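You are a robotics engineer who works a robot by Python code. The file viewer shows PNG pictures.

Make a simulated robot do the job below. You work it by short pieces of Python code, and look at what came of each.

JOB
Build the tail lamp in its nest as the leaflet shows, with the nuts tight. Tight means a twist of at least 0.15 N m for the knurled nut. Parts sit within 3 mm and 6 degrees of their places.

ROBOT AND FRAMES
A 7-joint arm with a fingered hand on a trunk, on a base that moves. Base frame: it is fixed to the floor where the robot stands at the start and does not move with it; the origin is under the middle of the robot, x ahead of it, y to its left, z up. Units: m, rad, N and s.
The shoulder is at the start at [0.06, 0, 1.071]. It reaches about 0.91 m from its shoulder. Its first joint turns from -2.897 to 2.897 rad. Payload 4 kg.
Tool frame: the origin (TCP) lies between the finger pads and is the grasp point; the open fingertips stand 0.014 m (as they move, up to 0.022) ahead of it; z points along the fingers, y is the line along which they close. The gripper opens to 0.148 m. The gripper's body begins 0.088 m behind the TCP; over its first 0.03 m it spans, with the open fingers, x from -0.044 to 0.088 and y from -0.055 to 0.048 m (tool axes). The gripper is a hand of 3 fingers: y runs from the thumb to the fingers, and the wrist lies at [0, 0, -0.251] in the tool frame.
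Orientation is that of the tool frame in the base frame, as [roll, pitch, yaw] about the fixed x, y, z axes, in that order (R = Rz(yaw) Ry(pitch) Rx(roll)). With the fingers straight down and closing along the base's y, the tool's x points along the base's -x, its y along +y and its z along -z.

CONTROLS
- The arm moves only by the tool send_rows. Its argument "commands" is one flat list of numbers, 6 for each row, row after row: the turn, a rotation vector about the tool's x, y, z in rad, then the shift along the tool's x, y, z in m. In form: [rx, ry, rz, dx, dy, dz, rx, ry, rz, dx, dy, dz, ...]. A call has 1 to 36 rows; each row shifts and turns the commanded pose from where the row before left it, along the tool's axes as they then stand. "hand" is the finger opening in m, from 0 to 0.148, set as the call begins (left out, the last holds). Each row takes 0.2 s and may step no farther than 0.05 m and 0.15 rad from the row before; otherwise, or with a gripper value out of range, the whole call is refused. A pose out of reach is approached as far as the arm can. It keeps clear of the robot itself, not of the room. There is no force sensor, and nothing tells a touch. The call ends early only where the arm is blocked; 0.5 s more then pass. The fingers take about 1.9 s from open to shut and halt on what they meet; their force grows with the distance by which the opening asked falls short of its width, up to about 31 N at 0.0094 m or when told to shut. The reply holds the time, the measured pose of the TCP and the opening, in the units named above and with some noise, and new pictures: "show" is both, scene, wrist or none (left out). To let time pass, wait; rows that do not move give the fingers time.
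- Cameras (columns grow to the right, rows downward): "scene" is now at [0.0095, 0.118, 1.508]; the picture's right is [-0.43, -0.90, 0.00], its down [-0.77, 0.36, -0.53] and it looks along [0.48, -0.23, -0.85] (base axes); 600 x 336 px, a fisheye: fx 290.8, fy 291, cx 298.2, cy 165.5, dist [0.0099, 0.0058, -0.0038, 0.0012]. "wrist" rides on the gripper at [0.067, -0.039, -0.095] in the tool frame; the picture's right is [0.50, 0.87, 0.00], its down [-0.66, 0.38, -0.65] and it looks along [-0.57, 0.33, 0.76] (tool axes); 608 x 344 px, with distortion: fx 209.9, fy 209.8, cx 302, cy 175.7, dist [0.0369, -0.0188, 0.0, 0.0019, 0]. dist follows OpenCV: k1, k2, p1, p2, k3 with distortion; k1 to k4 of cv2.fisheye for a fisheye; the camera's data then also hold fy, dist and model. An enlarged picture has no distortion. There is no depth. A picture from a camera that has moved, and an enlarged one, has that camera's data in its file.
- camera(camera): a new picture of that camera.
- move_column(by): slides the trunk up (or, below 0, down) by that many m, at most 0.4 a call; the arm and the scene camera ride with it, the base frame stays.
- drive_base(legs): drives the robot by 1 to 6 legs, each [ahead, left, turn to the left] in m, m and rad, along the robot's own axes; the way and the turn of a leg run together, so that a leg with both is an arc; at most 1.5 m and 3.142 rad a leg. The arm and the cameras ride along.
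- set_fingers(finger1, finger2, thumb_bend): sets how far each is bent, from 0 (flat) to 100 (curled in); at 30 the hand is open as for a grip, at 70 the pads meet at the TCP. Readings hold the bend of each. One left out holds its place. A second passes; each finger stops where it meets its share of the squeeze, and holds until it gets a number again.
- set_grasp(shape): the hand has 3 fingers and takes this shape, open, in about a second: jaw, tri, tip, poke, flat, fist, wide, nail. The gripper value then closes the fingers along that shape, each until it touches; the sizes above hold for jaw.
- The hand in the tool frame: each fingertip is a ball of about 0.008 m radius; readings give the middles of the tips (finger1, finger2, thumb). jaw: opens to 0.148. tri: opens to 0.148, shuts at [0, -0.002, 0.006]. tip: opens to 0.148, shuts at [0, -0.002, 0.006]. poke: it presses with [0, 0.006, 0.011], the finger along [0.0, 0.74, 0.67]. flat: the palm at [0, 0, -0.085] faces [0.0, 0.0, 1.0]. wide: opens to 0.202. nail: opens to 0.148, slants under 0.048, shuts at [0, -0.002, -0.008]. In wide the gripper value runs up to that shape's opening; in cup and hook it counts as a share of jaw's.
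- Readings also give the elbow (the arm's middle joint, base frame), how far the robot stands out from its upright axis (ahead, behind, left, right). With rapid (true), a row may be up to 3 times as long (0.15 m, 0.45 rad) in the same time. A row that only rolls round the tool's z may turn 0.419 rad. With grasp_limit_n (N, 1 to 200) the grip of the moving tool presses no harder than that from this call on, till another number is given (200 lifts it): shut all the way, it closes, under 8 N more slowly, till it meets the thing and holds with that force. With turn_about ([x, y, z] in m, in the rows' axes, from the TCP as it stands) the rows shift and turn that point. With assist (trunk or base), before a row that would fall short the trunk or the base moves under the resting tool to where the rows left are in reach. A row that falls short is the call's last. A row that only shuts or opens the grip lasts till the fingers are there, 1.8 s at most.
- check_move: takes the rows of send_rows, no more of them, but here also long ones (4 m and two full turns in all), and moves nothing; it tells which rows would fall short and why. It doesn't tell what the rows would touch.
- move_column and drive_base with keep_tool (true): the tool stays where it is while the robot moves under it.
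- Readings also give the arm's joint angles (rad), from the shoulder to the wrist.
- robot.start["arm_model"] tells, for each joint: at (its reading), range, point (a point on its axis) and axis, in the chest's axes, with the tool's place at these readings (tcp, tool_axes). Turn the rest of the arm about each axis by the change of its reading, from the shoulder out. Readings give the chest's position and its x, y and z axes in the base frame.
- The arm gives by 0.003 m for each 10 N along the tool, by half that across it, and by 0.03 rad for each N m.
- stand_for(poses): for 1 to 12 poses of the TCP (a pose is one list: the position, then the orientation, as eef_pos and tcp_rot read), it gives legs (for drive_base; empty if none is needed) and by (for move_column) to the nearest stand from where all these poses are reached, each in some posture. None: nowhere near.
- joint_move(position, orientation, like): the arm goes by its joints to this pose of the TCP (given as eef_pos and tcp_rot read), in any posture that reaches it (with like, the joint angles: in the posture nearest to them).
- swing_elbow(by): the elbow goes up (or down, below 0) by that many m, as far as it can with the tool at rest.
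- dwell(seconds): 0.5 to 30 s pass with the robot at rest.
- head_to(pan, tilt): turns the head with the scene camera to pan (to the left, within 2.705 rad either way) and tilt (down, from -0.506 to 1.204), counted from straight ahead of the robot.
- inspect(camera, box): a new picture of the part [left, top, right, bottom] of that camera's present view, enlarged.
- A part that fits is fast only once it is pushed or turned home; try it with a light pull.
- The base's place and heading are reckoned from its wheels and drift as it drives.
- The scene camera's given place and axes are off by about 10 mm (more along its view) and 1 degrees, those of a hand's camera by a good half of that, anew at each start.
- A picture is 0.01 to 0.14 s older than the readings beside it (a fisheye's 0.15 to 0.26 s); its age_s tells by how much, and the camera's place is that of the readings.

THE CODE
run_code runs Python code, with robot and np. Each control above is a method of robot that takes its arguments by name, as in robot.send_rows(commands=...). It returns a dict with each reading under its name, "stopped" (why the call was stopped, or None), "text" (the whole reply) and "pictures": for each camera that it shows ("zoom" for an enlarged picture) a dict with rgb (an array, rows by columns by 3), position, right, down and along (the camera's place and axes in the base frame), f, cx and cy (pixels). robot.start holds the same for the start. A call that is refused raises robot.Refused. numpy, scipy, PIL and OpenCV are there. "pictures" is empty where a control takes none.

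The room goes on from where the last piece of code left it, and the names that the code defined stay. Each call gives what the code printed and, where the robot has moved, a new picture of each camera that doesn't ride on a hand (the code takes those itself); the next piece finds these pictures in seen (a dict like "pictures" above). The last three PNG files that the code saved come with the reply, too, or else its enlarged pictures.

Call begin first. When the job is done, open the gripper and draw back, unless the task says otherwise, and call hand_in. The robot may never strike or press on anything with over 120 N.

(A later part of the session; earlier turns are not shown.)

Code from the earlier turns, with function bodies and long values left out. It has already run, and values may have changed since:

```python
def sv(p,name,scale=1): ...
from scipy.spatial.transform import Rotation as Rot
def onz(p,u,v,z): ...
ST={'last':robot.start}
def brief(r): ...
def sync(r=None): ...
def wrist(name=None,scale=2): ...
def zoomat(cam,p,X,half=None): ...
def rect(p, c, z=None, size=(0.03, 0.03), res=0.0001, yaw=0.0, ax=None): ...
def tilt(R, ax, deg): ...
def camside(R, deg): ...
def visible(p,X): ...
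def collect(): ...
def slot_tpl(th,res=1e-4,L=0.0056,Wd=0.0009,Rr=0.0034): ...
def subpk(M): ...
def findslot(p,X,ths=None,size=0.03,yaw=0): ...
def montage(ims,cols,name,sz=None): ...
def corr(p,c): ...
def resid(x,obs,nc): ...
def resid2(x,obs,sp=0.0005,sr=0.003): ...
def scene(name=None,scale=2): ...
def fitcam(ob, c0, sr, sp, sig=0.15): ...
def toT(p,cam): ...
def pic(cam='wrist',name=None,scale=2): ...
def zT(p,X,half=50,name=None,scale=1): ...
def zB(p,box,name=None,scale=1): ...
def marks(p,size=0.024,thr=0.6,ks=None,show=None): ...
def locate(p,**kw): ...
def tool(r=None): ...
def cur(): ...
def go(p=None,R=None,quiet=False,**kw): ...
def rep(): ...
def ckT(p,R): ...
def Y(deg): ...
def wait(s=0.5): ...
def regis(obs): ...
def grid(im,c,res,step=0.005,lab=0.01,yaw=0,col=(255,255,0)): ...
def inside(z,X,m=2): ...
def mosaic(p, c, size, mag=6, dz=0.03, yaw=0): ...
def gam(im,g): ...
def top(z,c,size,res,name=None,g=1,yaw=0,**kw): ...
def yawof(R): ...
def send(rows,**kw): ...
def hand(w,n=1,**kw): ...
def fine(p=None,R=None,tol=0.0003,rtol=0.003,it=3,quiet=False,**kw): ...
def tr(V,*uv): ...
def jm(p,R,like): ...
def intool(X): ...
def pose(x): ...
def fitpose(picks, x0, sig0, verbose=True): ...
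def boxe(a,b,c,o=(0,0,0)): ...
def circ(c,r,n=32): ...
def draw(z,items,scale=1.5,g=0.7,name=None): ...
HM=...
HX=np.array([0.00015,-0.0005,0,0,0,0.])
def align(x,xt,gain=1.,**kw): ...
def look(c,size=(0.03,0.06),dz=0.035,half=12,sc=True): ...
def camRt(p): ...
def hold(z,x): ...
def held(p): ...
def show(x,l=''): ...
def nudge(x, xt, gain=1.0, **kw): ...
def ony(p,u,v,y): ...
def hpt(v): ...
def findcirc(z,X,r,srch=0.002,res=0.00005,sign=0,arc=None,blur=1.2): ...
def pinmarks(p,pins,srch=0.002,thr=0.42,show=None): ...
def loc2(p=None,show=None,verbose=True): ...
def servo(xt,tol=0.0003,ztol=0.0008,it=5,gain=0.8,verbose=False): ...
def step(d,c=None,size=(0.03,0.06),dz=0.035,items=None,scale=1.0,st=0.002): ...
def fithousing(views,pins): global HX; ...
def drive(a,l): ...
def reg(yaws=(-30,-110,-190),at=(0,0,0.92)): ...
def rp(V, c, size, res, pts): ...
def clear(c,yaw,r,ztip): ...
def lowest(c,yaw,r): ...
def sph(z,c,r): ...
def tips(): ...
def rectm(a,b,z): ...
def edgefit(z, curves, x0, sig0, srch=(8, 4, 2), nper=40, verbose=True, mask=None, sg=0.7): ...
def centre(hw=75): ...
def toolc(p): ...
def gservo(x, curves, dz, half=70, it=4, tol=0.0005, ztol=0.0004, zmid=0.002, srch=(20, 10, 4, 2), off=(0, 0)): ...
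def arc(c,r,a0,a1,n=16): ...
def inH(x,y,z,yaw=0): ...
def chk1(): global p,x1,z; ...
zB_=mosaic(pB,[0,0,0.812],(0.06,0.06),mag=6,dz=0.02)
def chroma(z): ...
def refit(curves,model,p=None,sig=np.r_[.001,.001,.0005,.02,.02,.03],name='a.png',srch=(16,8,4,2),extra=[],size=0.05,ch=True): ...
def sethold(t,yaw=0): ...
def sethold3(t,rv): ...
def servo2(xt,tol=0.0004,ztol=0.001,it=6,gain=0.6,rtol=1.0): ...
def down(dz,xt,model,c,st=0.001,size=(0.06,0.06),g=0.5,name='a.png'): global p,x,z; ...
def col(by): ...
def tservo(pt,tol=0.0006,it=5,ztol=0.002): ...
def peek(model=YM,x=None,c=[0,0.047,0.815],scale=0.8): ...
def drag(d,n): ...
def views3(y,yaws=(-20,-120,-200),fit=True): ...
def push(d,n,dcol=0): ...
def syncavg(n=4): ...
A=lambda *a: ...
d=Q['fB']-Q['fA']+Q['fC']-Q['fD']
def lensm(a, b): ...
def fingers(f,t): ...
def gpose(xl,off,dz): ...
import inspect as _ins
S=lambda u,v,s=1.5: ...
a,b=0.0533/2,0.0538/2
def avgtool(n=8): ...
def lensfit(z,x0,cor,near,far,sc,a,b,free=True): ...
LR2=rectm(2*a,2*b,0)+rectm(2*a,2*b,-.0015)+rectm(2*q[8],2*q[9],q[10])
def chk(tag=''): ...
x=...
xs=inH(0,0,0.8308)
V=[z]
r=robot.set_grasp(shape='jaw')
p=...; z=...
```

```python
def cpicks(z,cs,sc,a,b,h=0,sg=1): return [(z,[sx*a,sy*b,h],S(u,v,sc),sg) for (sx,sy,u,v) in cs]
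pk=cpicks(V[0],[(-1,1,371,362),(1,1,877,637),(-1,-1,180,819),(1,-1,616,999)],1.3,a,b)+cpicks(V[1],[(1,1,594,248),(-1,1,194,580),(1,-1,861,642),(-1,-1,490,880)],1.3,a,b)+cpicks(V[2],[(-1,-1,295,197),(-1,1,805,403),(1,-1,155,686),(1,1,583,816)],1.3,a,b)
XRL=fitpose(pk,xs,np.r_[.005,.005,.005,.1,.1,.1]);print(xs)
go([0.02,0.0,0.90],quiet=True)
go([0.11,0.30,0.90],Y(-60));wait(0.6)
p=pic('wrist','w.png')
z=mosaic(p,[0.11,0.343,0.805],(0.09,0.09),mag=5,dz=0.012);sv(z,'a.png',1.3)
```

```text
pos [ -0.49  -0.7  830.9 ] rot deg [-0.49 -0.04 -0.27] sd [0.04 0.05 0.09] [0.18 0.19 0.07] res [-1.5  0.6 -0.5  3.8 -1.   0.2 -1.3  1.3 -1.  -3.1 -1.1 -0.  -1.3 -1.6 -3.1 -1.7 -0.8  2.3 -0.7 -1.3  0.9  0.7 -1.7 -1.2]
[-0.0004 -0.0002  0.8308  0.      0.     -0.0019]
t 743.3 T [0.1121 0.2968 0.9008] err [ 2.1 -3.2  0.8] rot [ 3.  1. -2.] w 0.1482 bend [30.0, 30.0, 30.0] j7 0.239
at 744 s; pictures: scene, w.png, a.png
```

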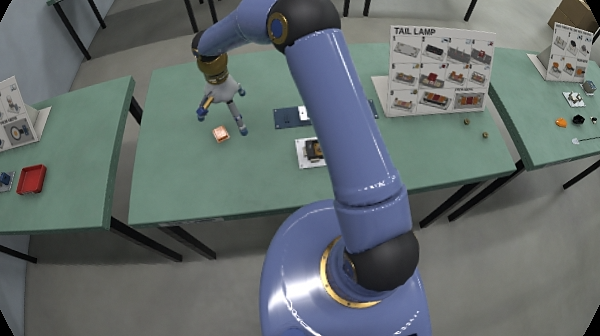

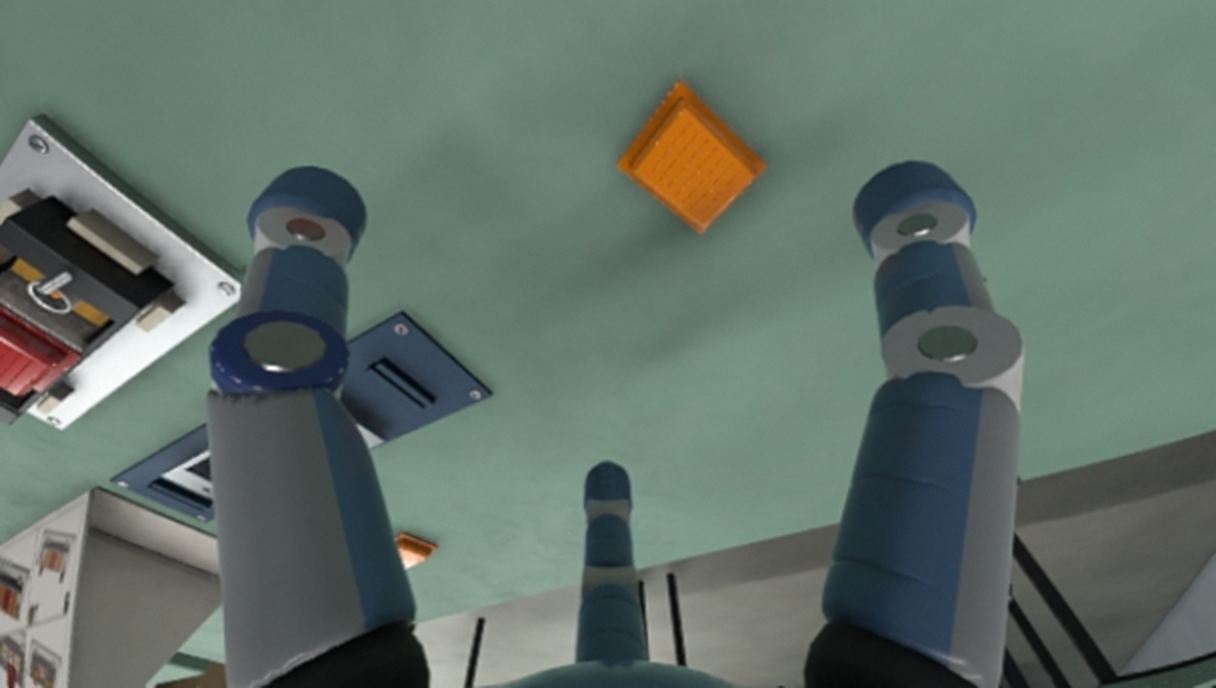

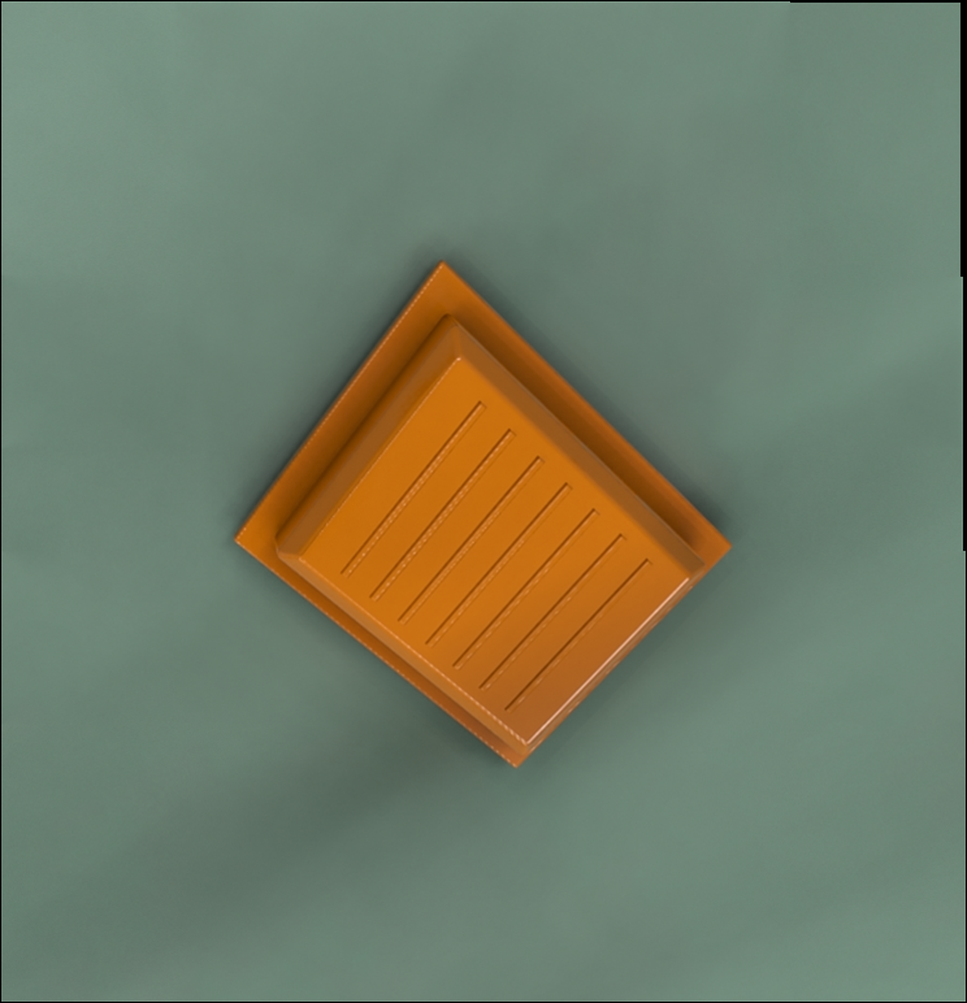

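```python
zA=z
P=np.array([onz(z,S(u,v,1.3),0.8048) for u,v in[(443,262),(732,546),(516,768),(235,539)]]).reshape(4,3)
print(P,np.linalg.norm(P-np.roll(P,1,0),axis=1),P.mean(0));d=(P[1]-P[0]+P[2]-P[3]);print(np.degrees(np.arctan2(d[1],d[0])))
ca=P.mean(0)
go(np.r_[ca[:2],0.87],Y(-175));wait(0.6)
p=pic();zB_=mosaic(p,ca,(0.075,0.075),mag=6,dz=0.012);sv(zB_,'a.png',1.3)
```

```text
Traceback (most recent call last):
  File "code128", line 3, in <module>
    P=np.array([onz(z,S(u,v,1.3),0.8048) for u,v in[(443,262),(732,546),(516,768),(235,539)]]).reshape(4,3)
                ~~~^^^^^^^^^^^^^^^^^^^^^
TypeError: onz() missing 1 required positional argument: 'z'
at 744 s; pictures: none, as the robot has not moved
```

```python
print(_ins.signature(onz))
P=np.array([onz(z,*S(u,v,1.3),0.8048) for u,v in[(443,262),(732,546),(516,768),(235,539)]]).reshape(4,3)
print(P,np.linalg.norm(P-np.roll(P,1,0),axis=1),P.mean(0));d=(P[1]-P[0]+P[2]-P[3]);print(np.degrees(np.arctan2(d[1],d[0])))
ca=P.mean(0)
go(np.r_[ca[:2],0.87],Y(-175));wait(0.6)
p=pic();zB_=mosaic(p,ca,(0.075,0.075),mag=6,dz=0.012);sv(zB_,'a.png',1.3)
```

```text
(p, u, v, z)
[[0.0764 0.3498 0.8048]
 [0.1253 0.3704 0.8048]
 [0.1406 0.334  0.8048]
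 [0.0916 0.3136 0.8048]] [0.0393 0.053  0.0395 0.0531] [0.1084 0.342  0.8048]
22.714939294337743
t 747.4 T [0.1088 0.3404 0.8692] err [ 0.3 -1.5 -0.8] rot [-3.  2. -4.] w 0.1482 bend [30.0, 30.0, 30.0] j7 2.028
at 748 s; pictures: scene, a.png
```

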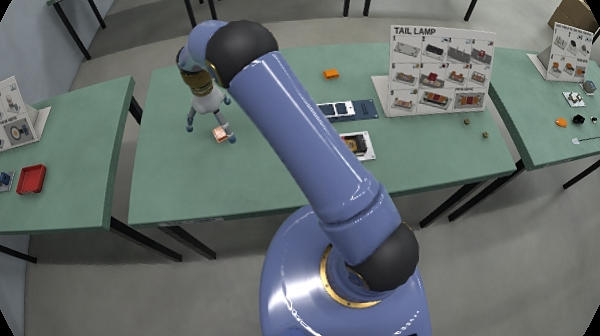

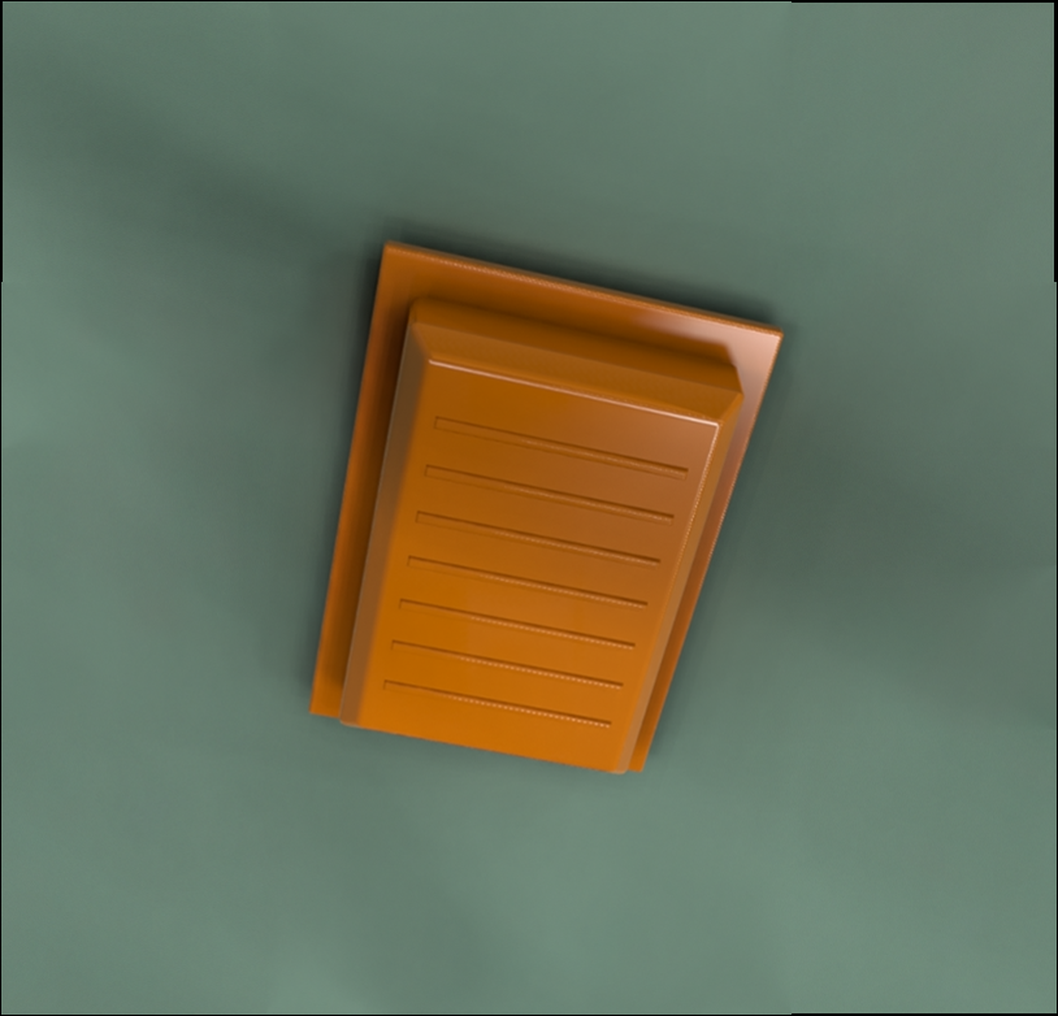

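```python
aA,bA=0.0533/2,0.0396/2;aA2,bA2=0.0205,0.0142
xa=np.r_[ca,0,0,np.radians(22.7)]
pk=cpicks(zA,[(-1,1,443,262),(1,1,732,546),(1,-1,516,768),(-1,-1,235,539)],1.3,aA,bA)
xa1=fitpose(pk,xa,np.r_[.005,.005,.005,1e-4,1e-4,.1])
pk=cpicks(zB_,[(1,1,386,246),(1,-1,783,335),(-1,-1,642,771),(-1,1,310,712)],1.3,aA,bA)
xa2=fitpose(pk,xa,np.r_[.005,.005,.005,1e-4,1e-4,.1])
LA=rectm(2*aA,2*bA,0)+rectm(2*aA,2*bA,-.0015)+rectm(2*aA2,2*bA2,0.0098)
draw(zB_,[(LA,xa2,(0,255,0))],scale=1.3,name='b.png')
xa=(xa1+xa2)/2;xa[2]=0.8048
pp,RR=gpose(xa,0.0255,0.0135+0.014)
go(pp+[0,0,0.03],RR,quiet=True)
r=robot.set_fingers(finger1=67,finger2=67,thumb_bend=38);ST['last']=r;wait(2.0)
fine(pp,RR);print(ST['last']['fingertips'])
p=pic();z=mosaic(p,xa[:3],(0.075,0.075),mag=5,dz=0.012)
draw(z,[(LA,xa,(0,255,0))],scale=1.3,name='a.png')
```

```text
pos [108.81 341.98 803.82] rot deg [ 0.   -0.   22.74] sd [0.19 0.08 0.51] [0.01 0.01 0.14] res [ 0.1 -0.3 -0.2  0.3  0.2 -0.4 -0.2  0.3]
pos [111.57 341.85 803.68] rot deg [-0.   -0.   22.66] sd [0.15 0.12 0.37] [0.01 0.01 0.12] res [ 0.2  0.2  0.  -0.6 -0.6  0.4  0.3  0.1]
it 3 t 758.7 T [0.1327 0.3503 0.8336] err [-1.  -1.4  1.3] rot [ 2. -1.  1.] w 0.0634 bend [67.0, 67.0, 39.0] j7 0.363
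[[0.0109, 0.0067, 0.0059], [-0.0117, 0.007, 0.0058], [-0.0004, -0.0712, 0.006]]
at 759 s; pictures: scene, b.png, a.png
```

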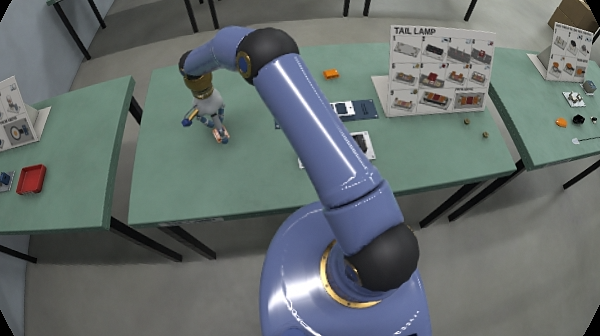

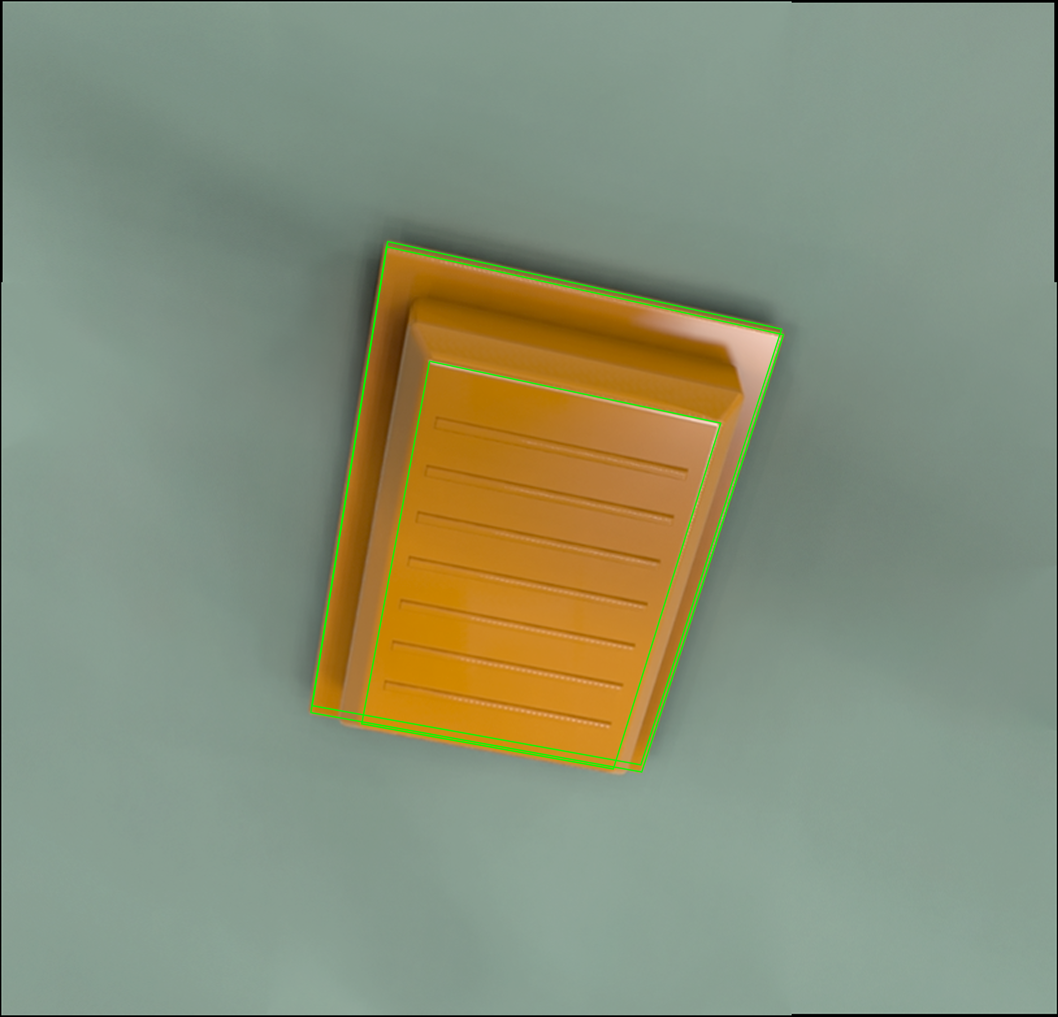

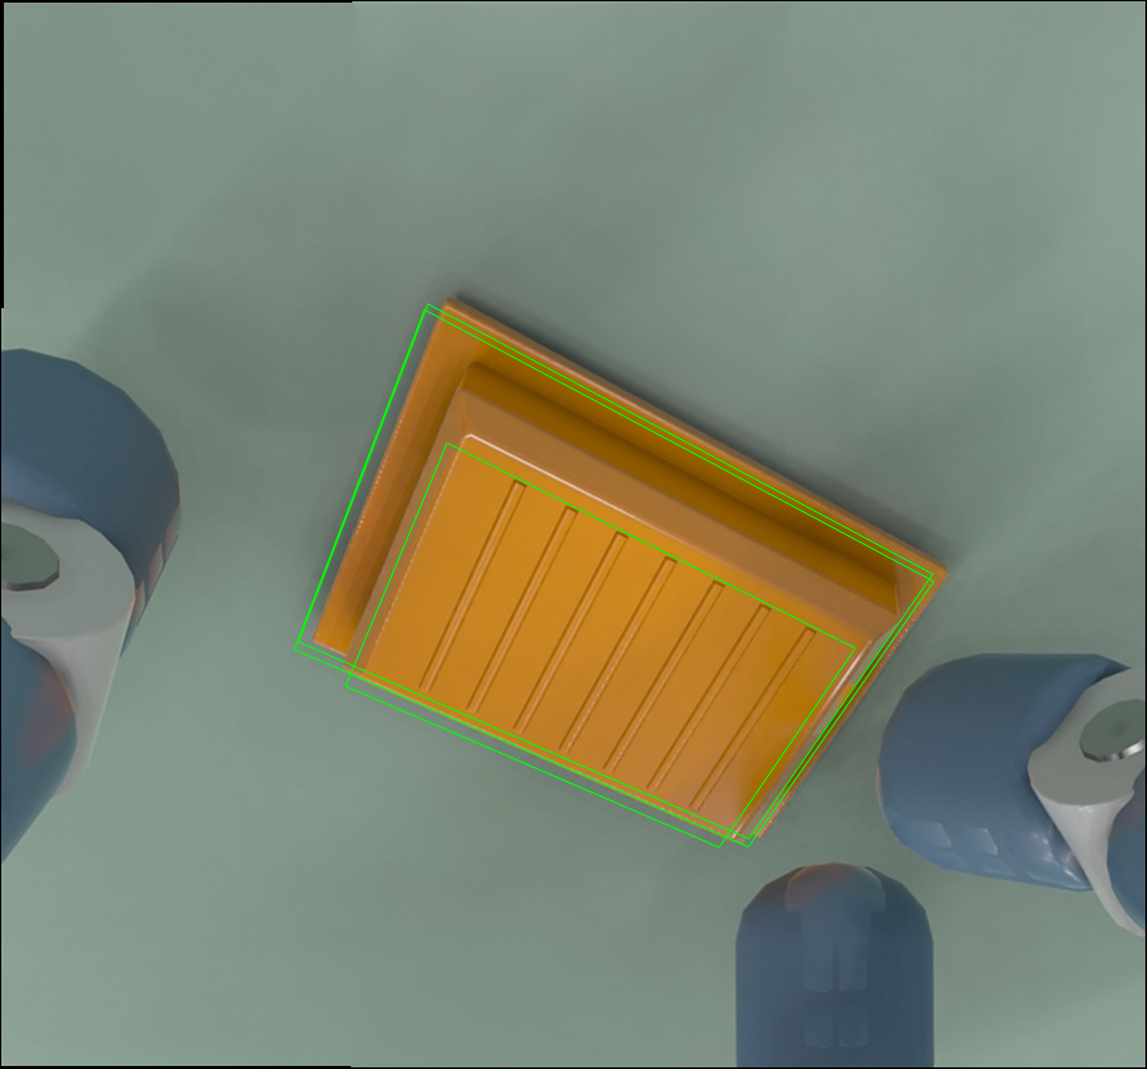

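```python
pk=cpicks(z,[(-1,1,445,304),(1,1,947,574),(-1,-1,315,642),(1,-1,757,838)],1.3,aA,bA)+cpicks(z,[(-1,1,470,435),(1,1,872,638)],1.3,aA2,bA2,0.0098,1.5)
x1=fitpose(pk,xa,np.r_[.005,.005,.005,1e-4,1e-4,.1])
pc,Rc=toolc(p);tl=Rc.T@(x1[:3]-pc);print('in tool',tl)
d=Rc@np.r_[tl[0]-0.0,tl[1]+0.0255,0];print(d)
go(cur()[0]+d,quiet=True,step=0.003);wait(0.6)
col(-0.006)
LAc=[[[-aA,bA,-.0015],[aA,bA,-.0015]],[[-aA,bA,0],[-aA,-bA,0]],[[aA,bA,0],[aA,0,0]]]
p=pic();z=mosaic(p,x1[:3],(0.075,0.075),mag=5,dz=0.012)
x2=edgefit(chroma(z),LAc,x1,np.r_[.003,.003,.0007,1e-4,1e-4,.01],srch=(24,12,4,2))
pc,Rc=toolc(p);tl=Rc.T@(x2[:3]-pc);print('in tool',tl,tool()[0])
draw(z,[(LA,x2,(0,255,0))],scale=1.3,name='a.png')
```

```text
pos [111.26 342.93 802.86] rot deg [-0.    0.   22.58] sd [0.09 0.12 0.25] [0.01 0.01 0.12] res [ 0.8  0.2 -0.5  0.2 -1.2 -1.   2.6 -0.2 -0.7  0.3 -1.4  0.9]
in tool [-0.0017 -0.0236  0.0298]
[ 0.0024 -0.0008 -0.    ]
edge fit [110.6  341.91 803.6 ] [-0.   -0.   22.62] n 160 med 0.02 in 1.0
in tool [ 0.0006 -0.0254  0.0225] [0.1335 0.3521 0.8269]
at 761 s; pictures: scene, a.png
```

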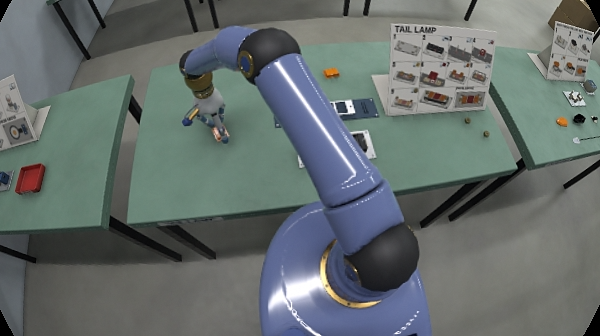

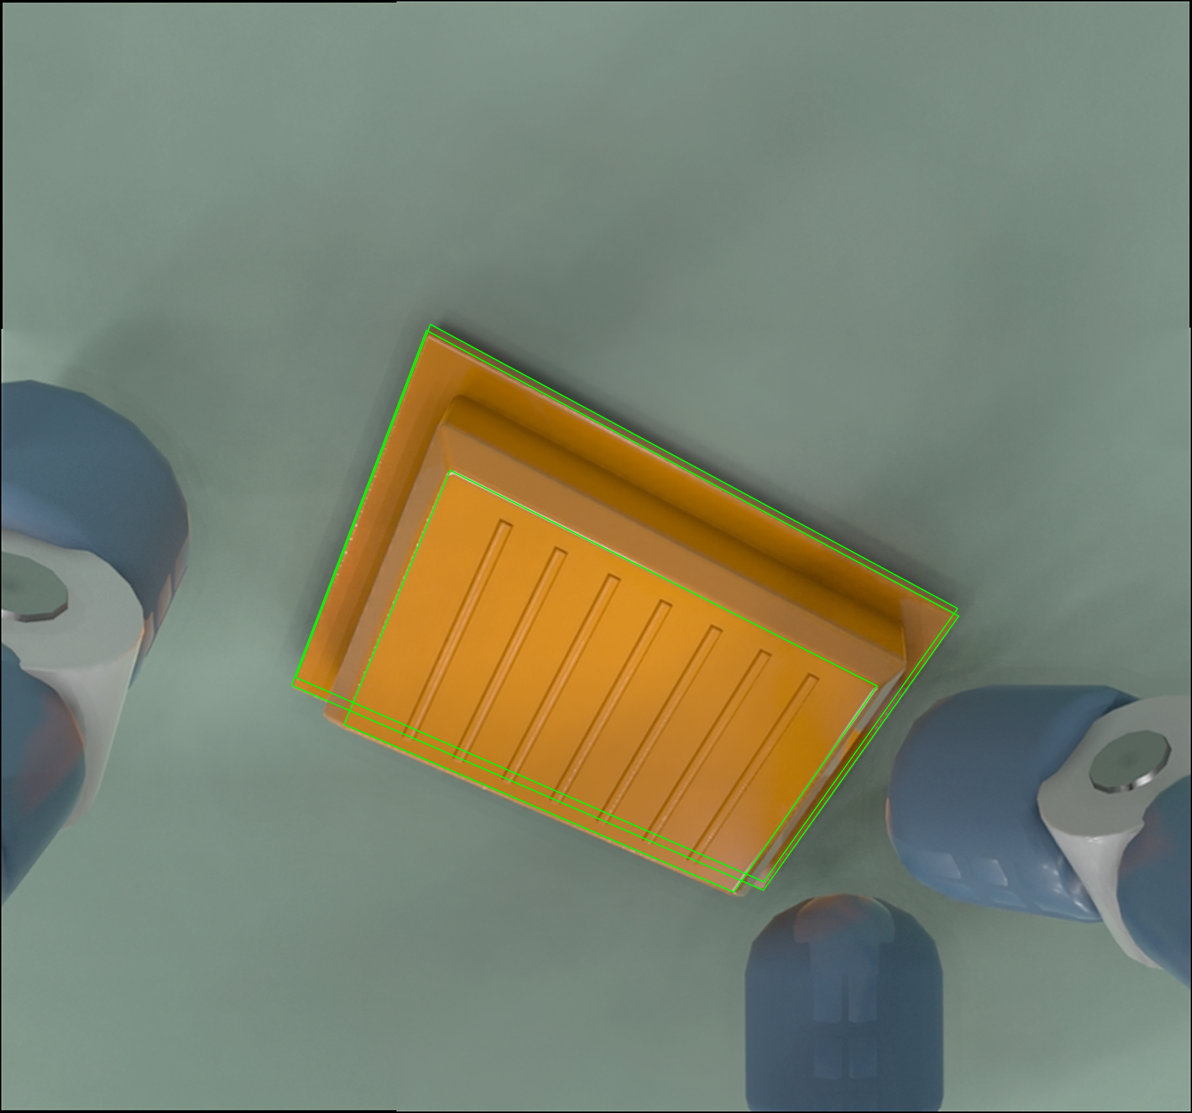

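```python
col(-0.0085);rep()
r=robot.set_fingers(thumb_bend=53);ST['last']=r;print(r['bend'],r['fingertips'])
r=wait(1.2);print(r['bend'],r['fingertips'],r['gripper_width'])
col(0.0145);rep();print(ST['last']['fingertips'])
sethold([0.0005,-0.0207,0.0142],90)
p=pic();x=held(p);print(x);z=mosaic(p,x[:3],(0.075,0.075),mag=6,dz=0.012)
draw(z,[(LA,x,(0,255,0))],scale=1.2,name='a.png')
```

```text
t 762.3 T [0.1348 0.3513 0.8192] err [-1.4  0.3  1.4] rot [ 2. -1.  1.] w 0.0634 bend [67.0, 67.0, 39.0] j7 0.372
[66.0, 66.0, 48.0] [[0.0122, 0.0095, 0.0074], [-0.0114, 0.0087, 0.0075], [-0.0001, -0.0513, 0.0076]]
[66.0, 66.0, 48.0] [[0.0122, 0.0095, 0.0074], [-0.0114, 0.0087, 0.0075], [-0.0001, -0.0513, 0.0076]] 0.0457
t 766.2 T [0.1348 0.3506 0.8324] err [-1.3 -0.4  0.1] rot [ 2. -1.  1.] w 0.0457 bend [66.0, 66.0, 48.0] j7 0.375
[[0.0122, 0.0095, 0.0074], [-0.0114, 0.0087, 0.0075], [0.0001, -0.0495, 0.0073]]
[ 0.116   0.3452  0.8186  0.0028 -0.001   0.3984]
at 766 s; pictures: scene, a.png
```

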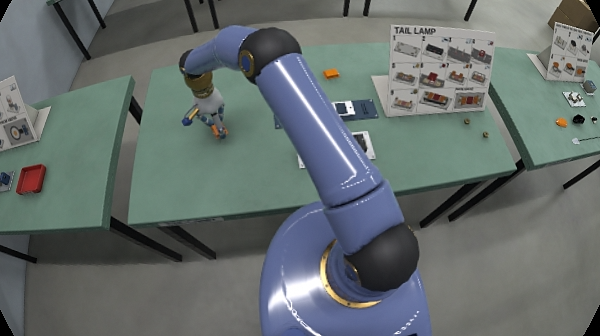

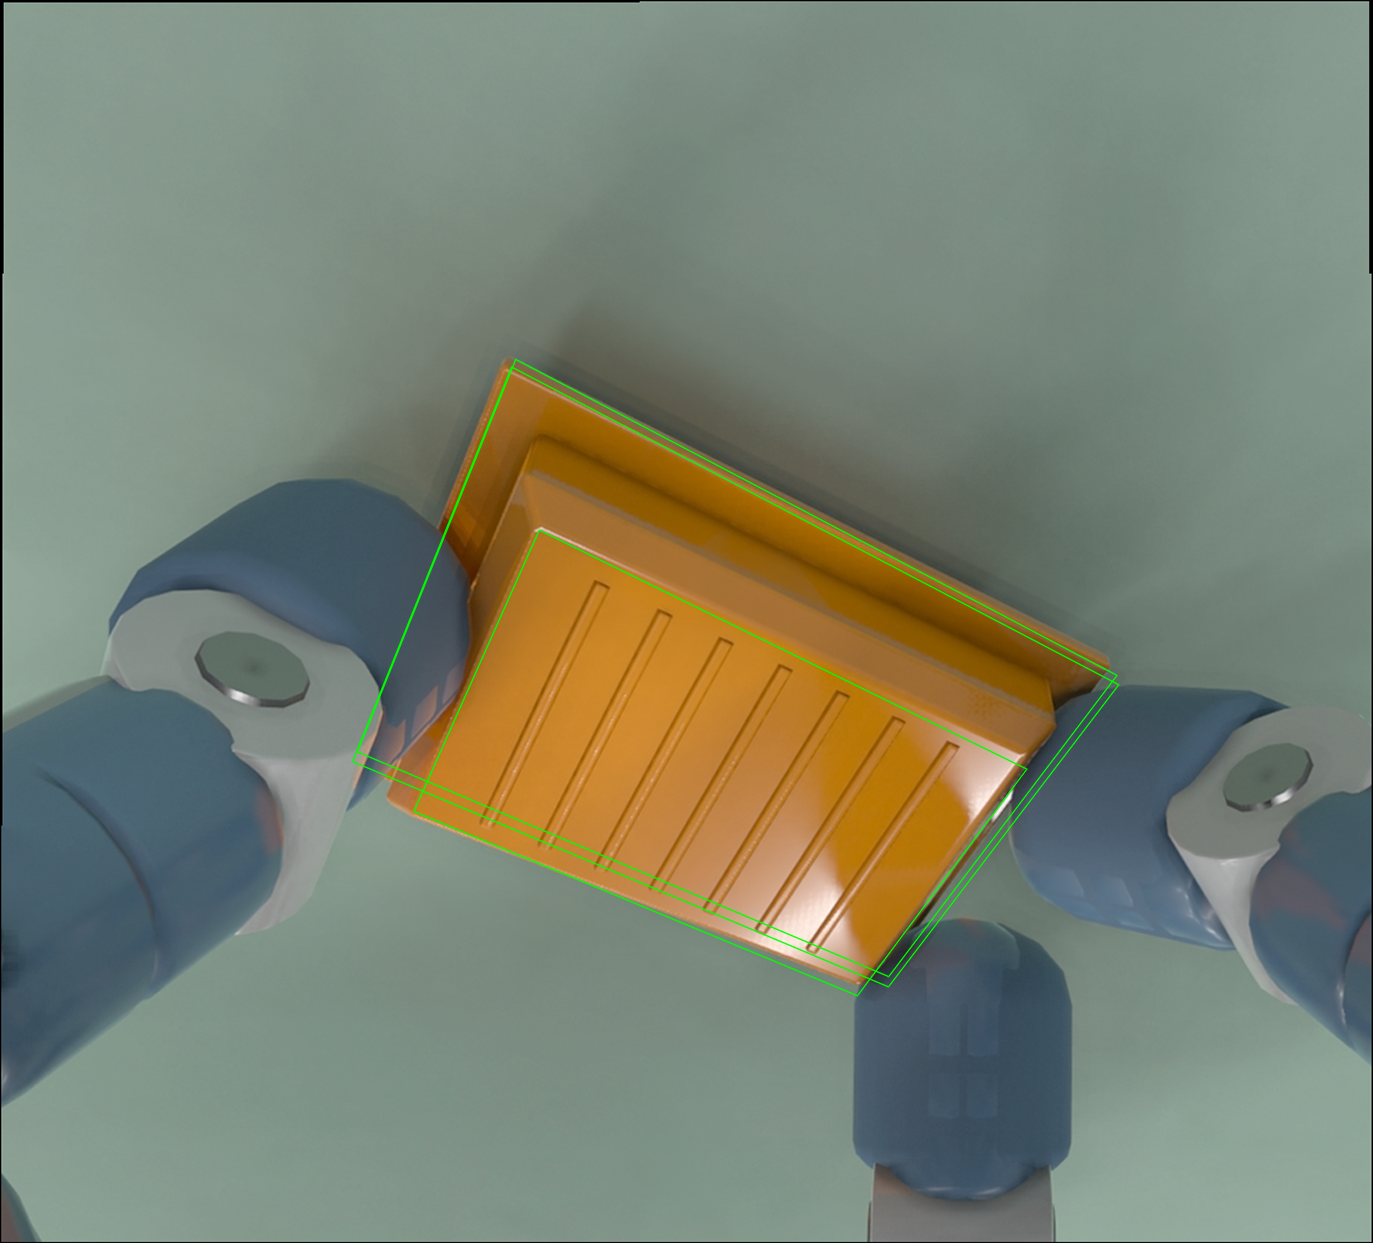

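```python
near=[(602,584),(664,613),(725,641),(785,668),(842,694),(898,720),(951,745)]
far=[(487,826),(544,849),(600,870),(656,891),(709,912),(761,933),(812,952)]
cor=[((-1,1,0),(506,368)),((1,1,0),(1110,667)),((-1,1,1),(539,528)),((1,1,1),(1022,754)),((1,-1,1),(857,984))]
q=lensfit(z,x,cor,near,far,1.2,aA,bA);hold(z,q[:6]);QA=q.copy()
pc,Rc=toolc(p);print('in tool',Rc.T@(q[:3]-pc),np.degrees(Rot.from_matrix(pose(q[:6])[0]).as_euler('xyz')), np.degrees(Rot.from_matrix(Rc).as_euler('xyz')))
draw(z,[(LA,q[:6],(0,255,0))],scale=1.2,name='b.png')
go(cur()[0]+[0,0,0.06],step=0.012,quiet=True)
go([0.0205,0.0465,0.895],Y(-91.3),step=0.025,rstep=0.08,quiet=True)
go([0.0205,0.0465,0.868],step=0.01);wait(0.6)
LOC={'pins':['Ln','Lf','SL','SR','Rn','Rf'],'ks':['nBL','nBR','nFL','nFR']}
p=loc2(show='c.png')
x=held(p);print(x[:3],np.degrees(x[3:]))
z=mosaic(p,[0,0.03,0.83],(0.17,0.09),mag=4,dz=0.035)
draw(z,[(HM,HX,(0,255,255)),(LA,x,(0,255,0))],scale=1.2,name='a.png')
```

```text
[115.97 344.62 816.99] [-0.91  1.38 23.36] [ 4.97 12.51 20.43 14.29 10.  ] sd [0.13 0.11 0.41] [0.73 0.29 0.2 ]
[-0.7 -0.6 -0.8  1.1 -0.2  0.6  0.3 -0.4 -0.   0.2 -0.3 -0.1  0.3 -0.2  0.2 -0.2  0.7 -0.5  0.2 -0.2  0.7  0.  -0.2 -0.1 -0.1  0.2  0.1  0.1  0.
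  0.1  0.  -0.1 -0.  -0.3  0.8 -0.1 -0.3  0.1  1.  -0.  -0.2 -0.5 -0.2  0.3  0.1]
in tool [-0.     -0.0209  0.0158] [-0.6043  1.5284 23.3521] [179.9141  -0.1463 112.8277]
t 772.0 T [0.0179 0.0455 0.8688] err [-2.6 -1.   0.8] rot [ 3.  2. -2.] w 0.0334 bend [67.0, 70.0, 52.0] j7 0.297
  marks ['nBL', 'nBR', 'nFR', 'Ln', 'Lf', 'SR', 'Rn', 'Rf'] corr [-3.1  0.1  1.6 -1.5 -1.8 -0.2] res [0.58 0.33 0.45 0.15 0.06 0.04 0.13 0.28]
[-0.0032  0.049   0.8528] [-0.6378  1.5241 -0.6873]
at 773 s; pictures: scene, b.png, c.png, a.png
```

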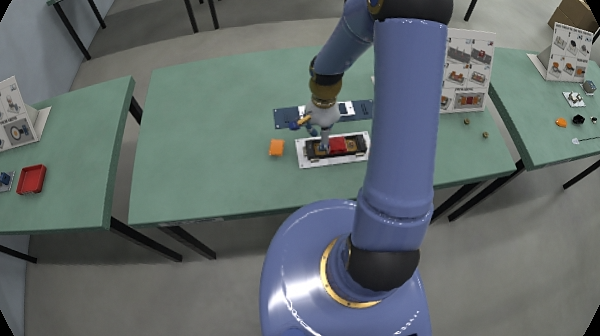

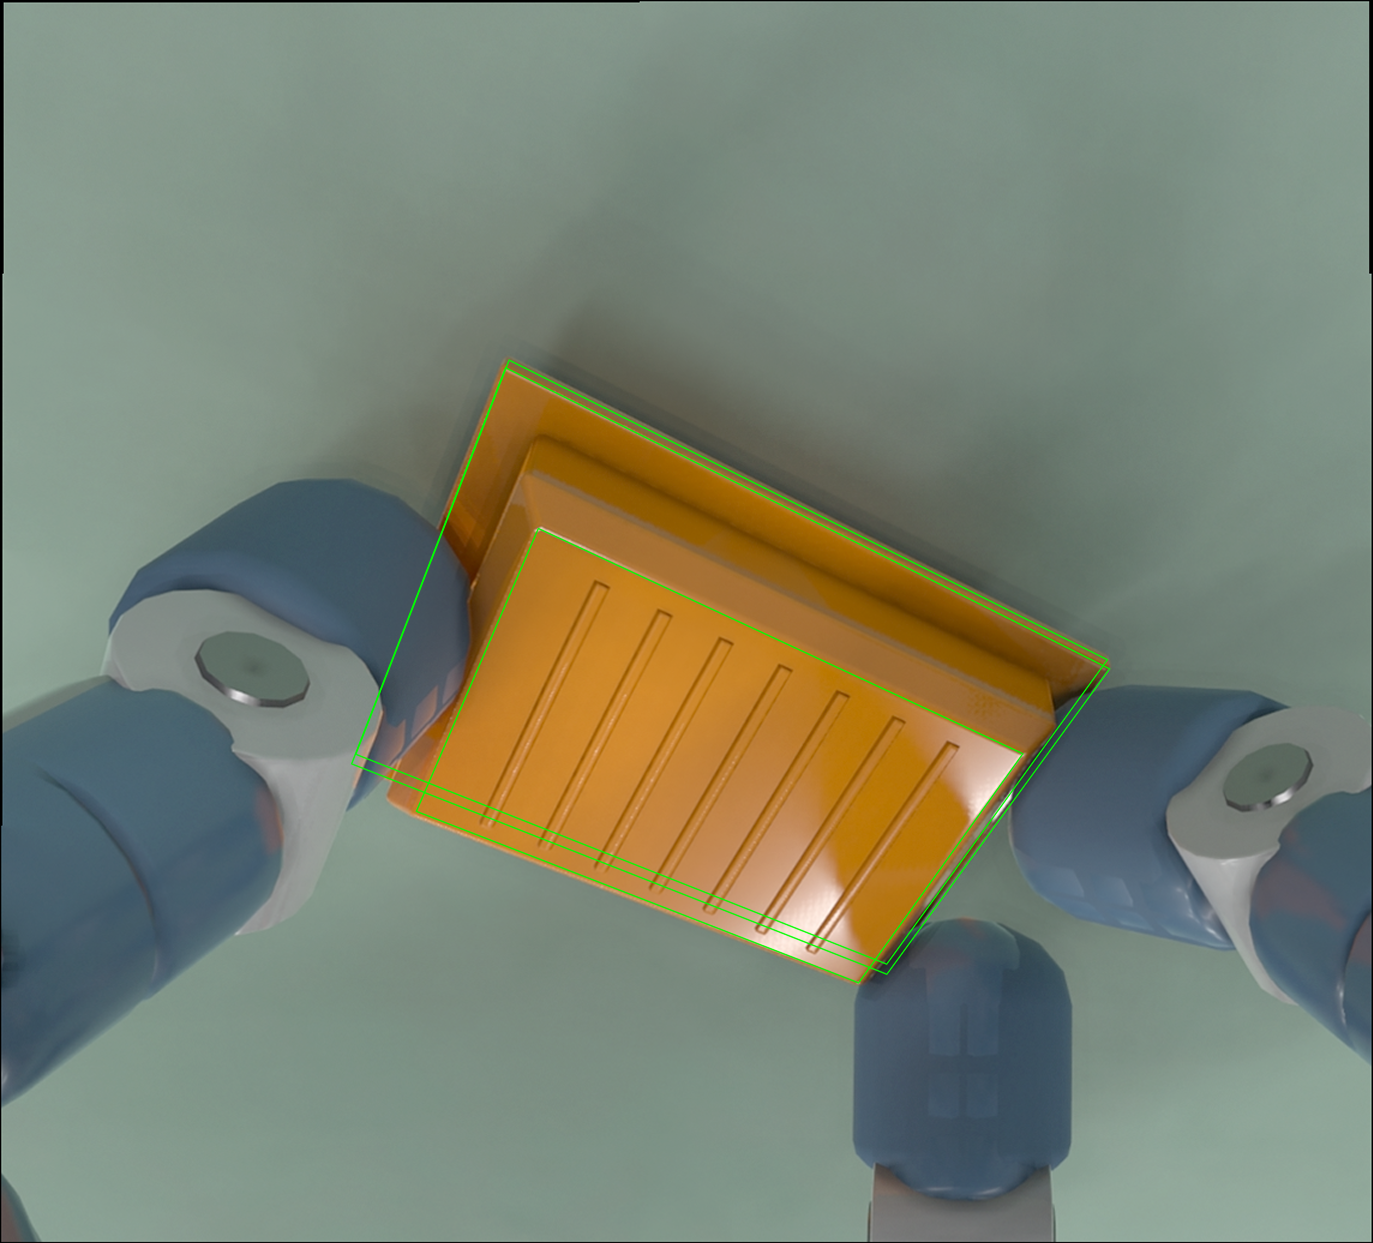

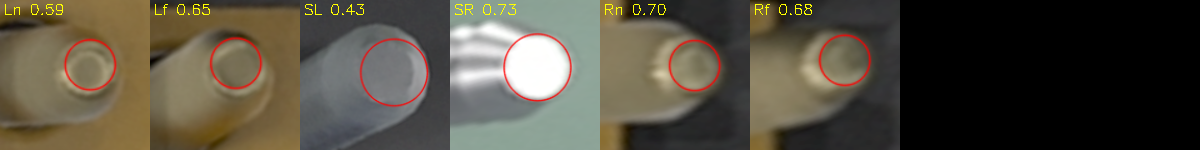

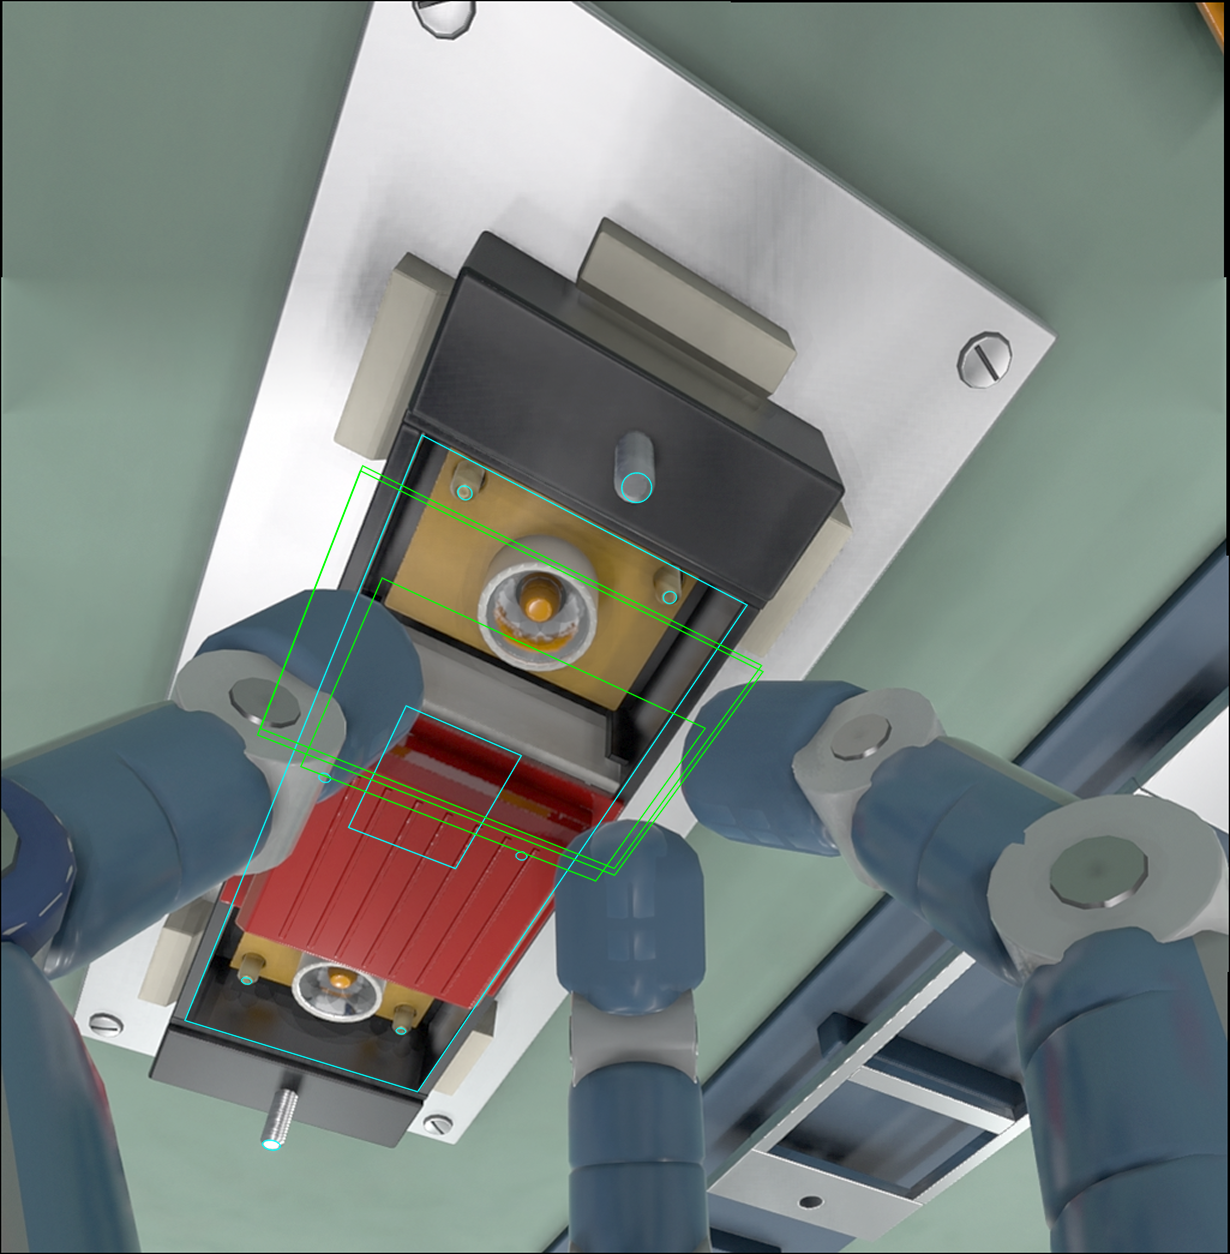

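```python
print(ST['last']['fingertips'])
go(cur()[0]+[0,0,0.03],quiet=True)
r=robot.set_grasp(shape='jaw');ST['last']=r;wait(0.5)
s=pic('scene');Xg=onz(s,277,148,0.808);print(Xg)
go([Xg[0],Xg[1],0.885],Y(-90));wait(0.6)
p=pic('wrist','w.png')
z=mosaic(p,[Xg[0],Xg[1],0.805],(0.09,0.09),mag=5,dz=0.012);sv(z,'a.png',1.3)
```

```text
[[0.0116, 0.0076, 0.0065], [-0.0105, 0.0019, 0.0053], [0.0001, -0.0399, 0.0057]]
[0.0292 0.1702 0.808 ]
t 776.0 T [0.0268 0.1696 0.8855] err [-2.4 -0.6  0.5] rot [-8. -2.  1.] w 0.1479 bend [30.0, 30.0, 30.0] j7 0.578
at 777 s; pictures: scene, w.png, a.png
```

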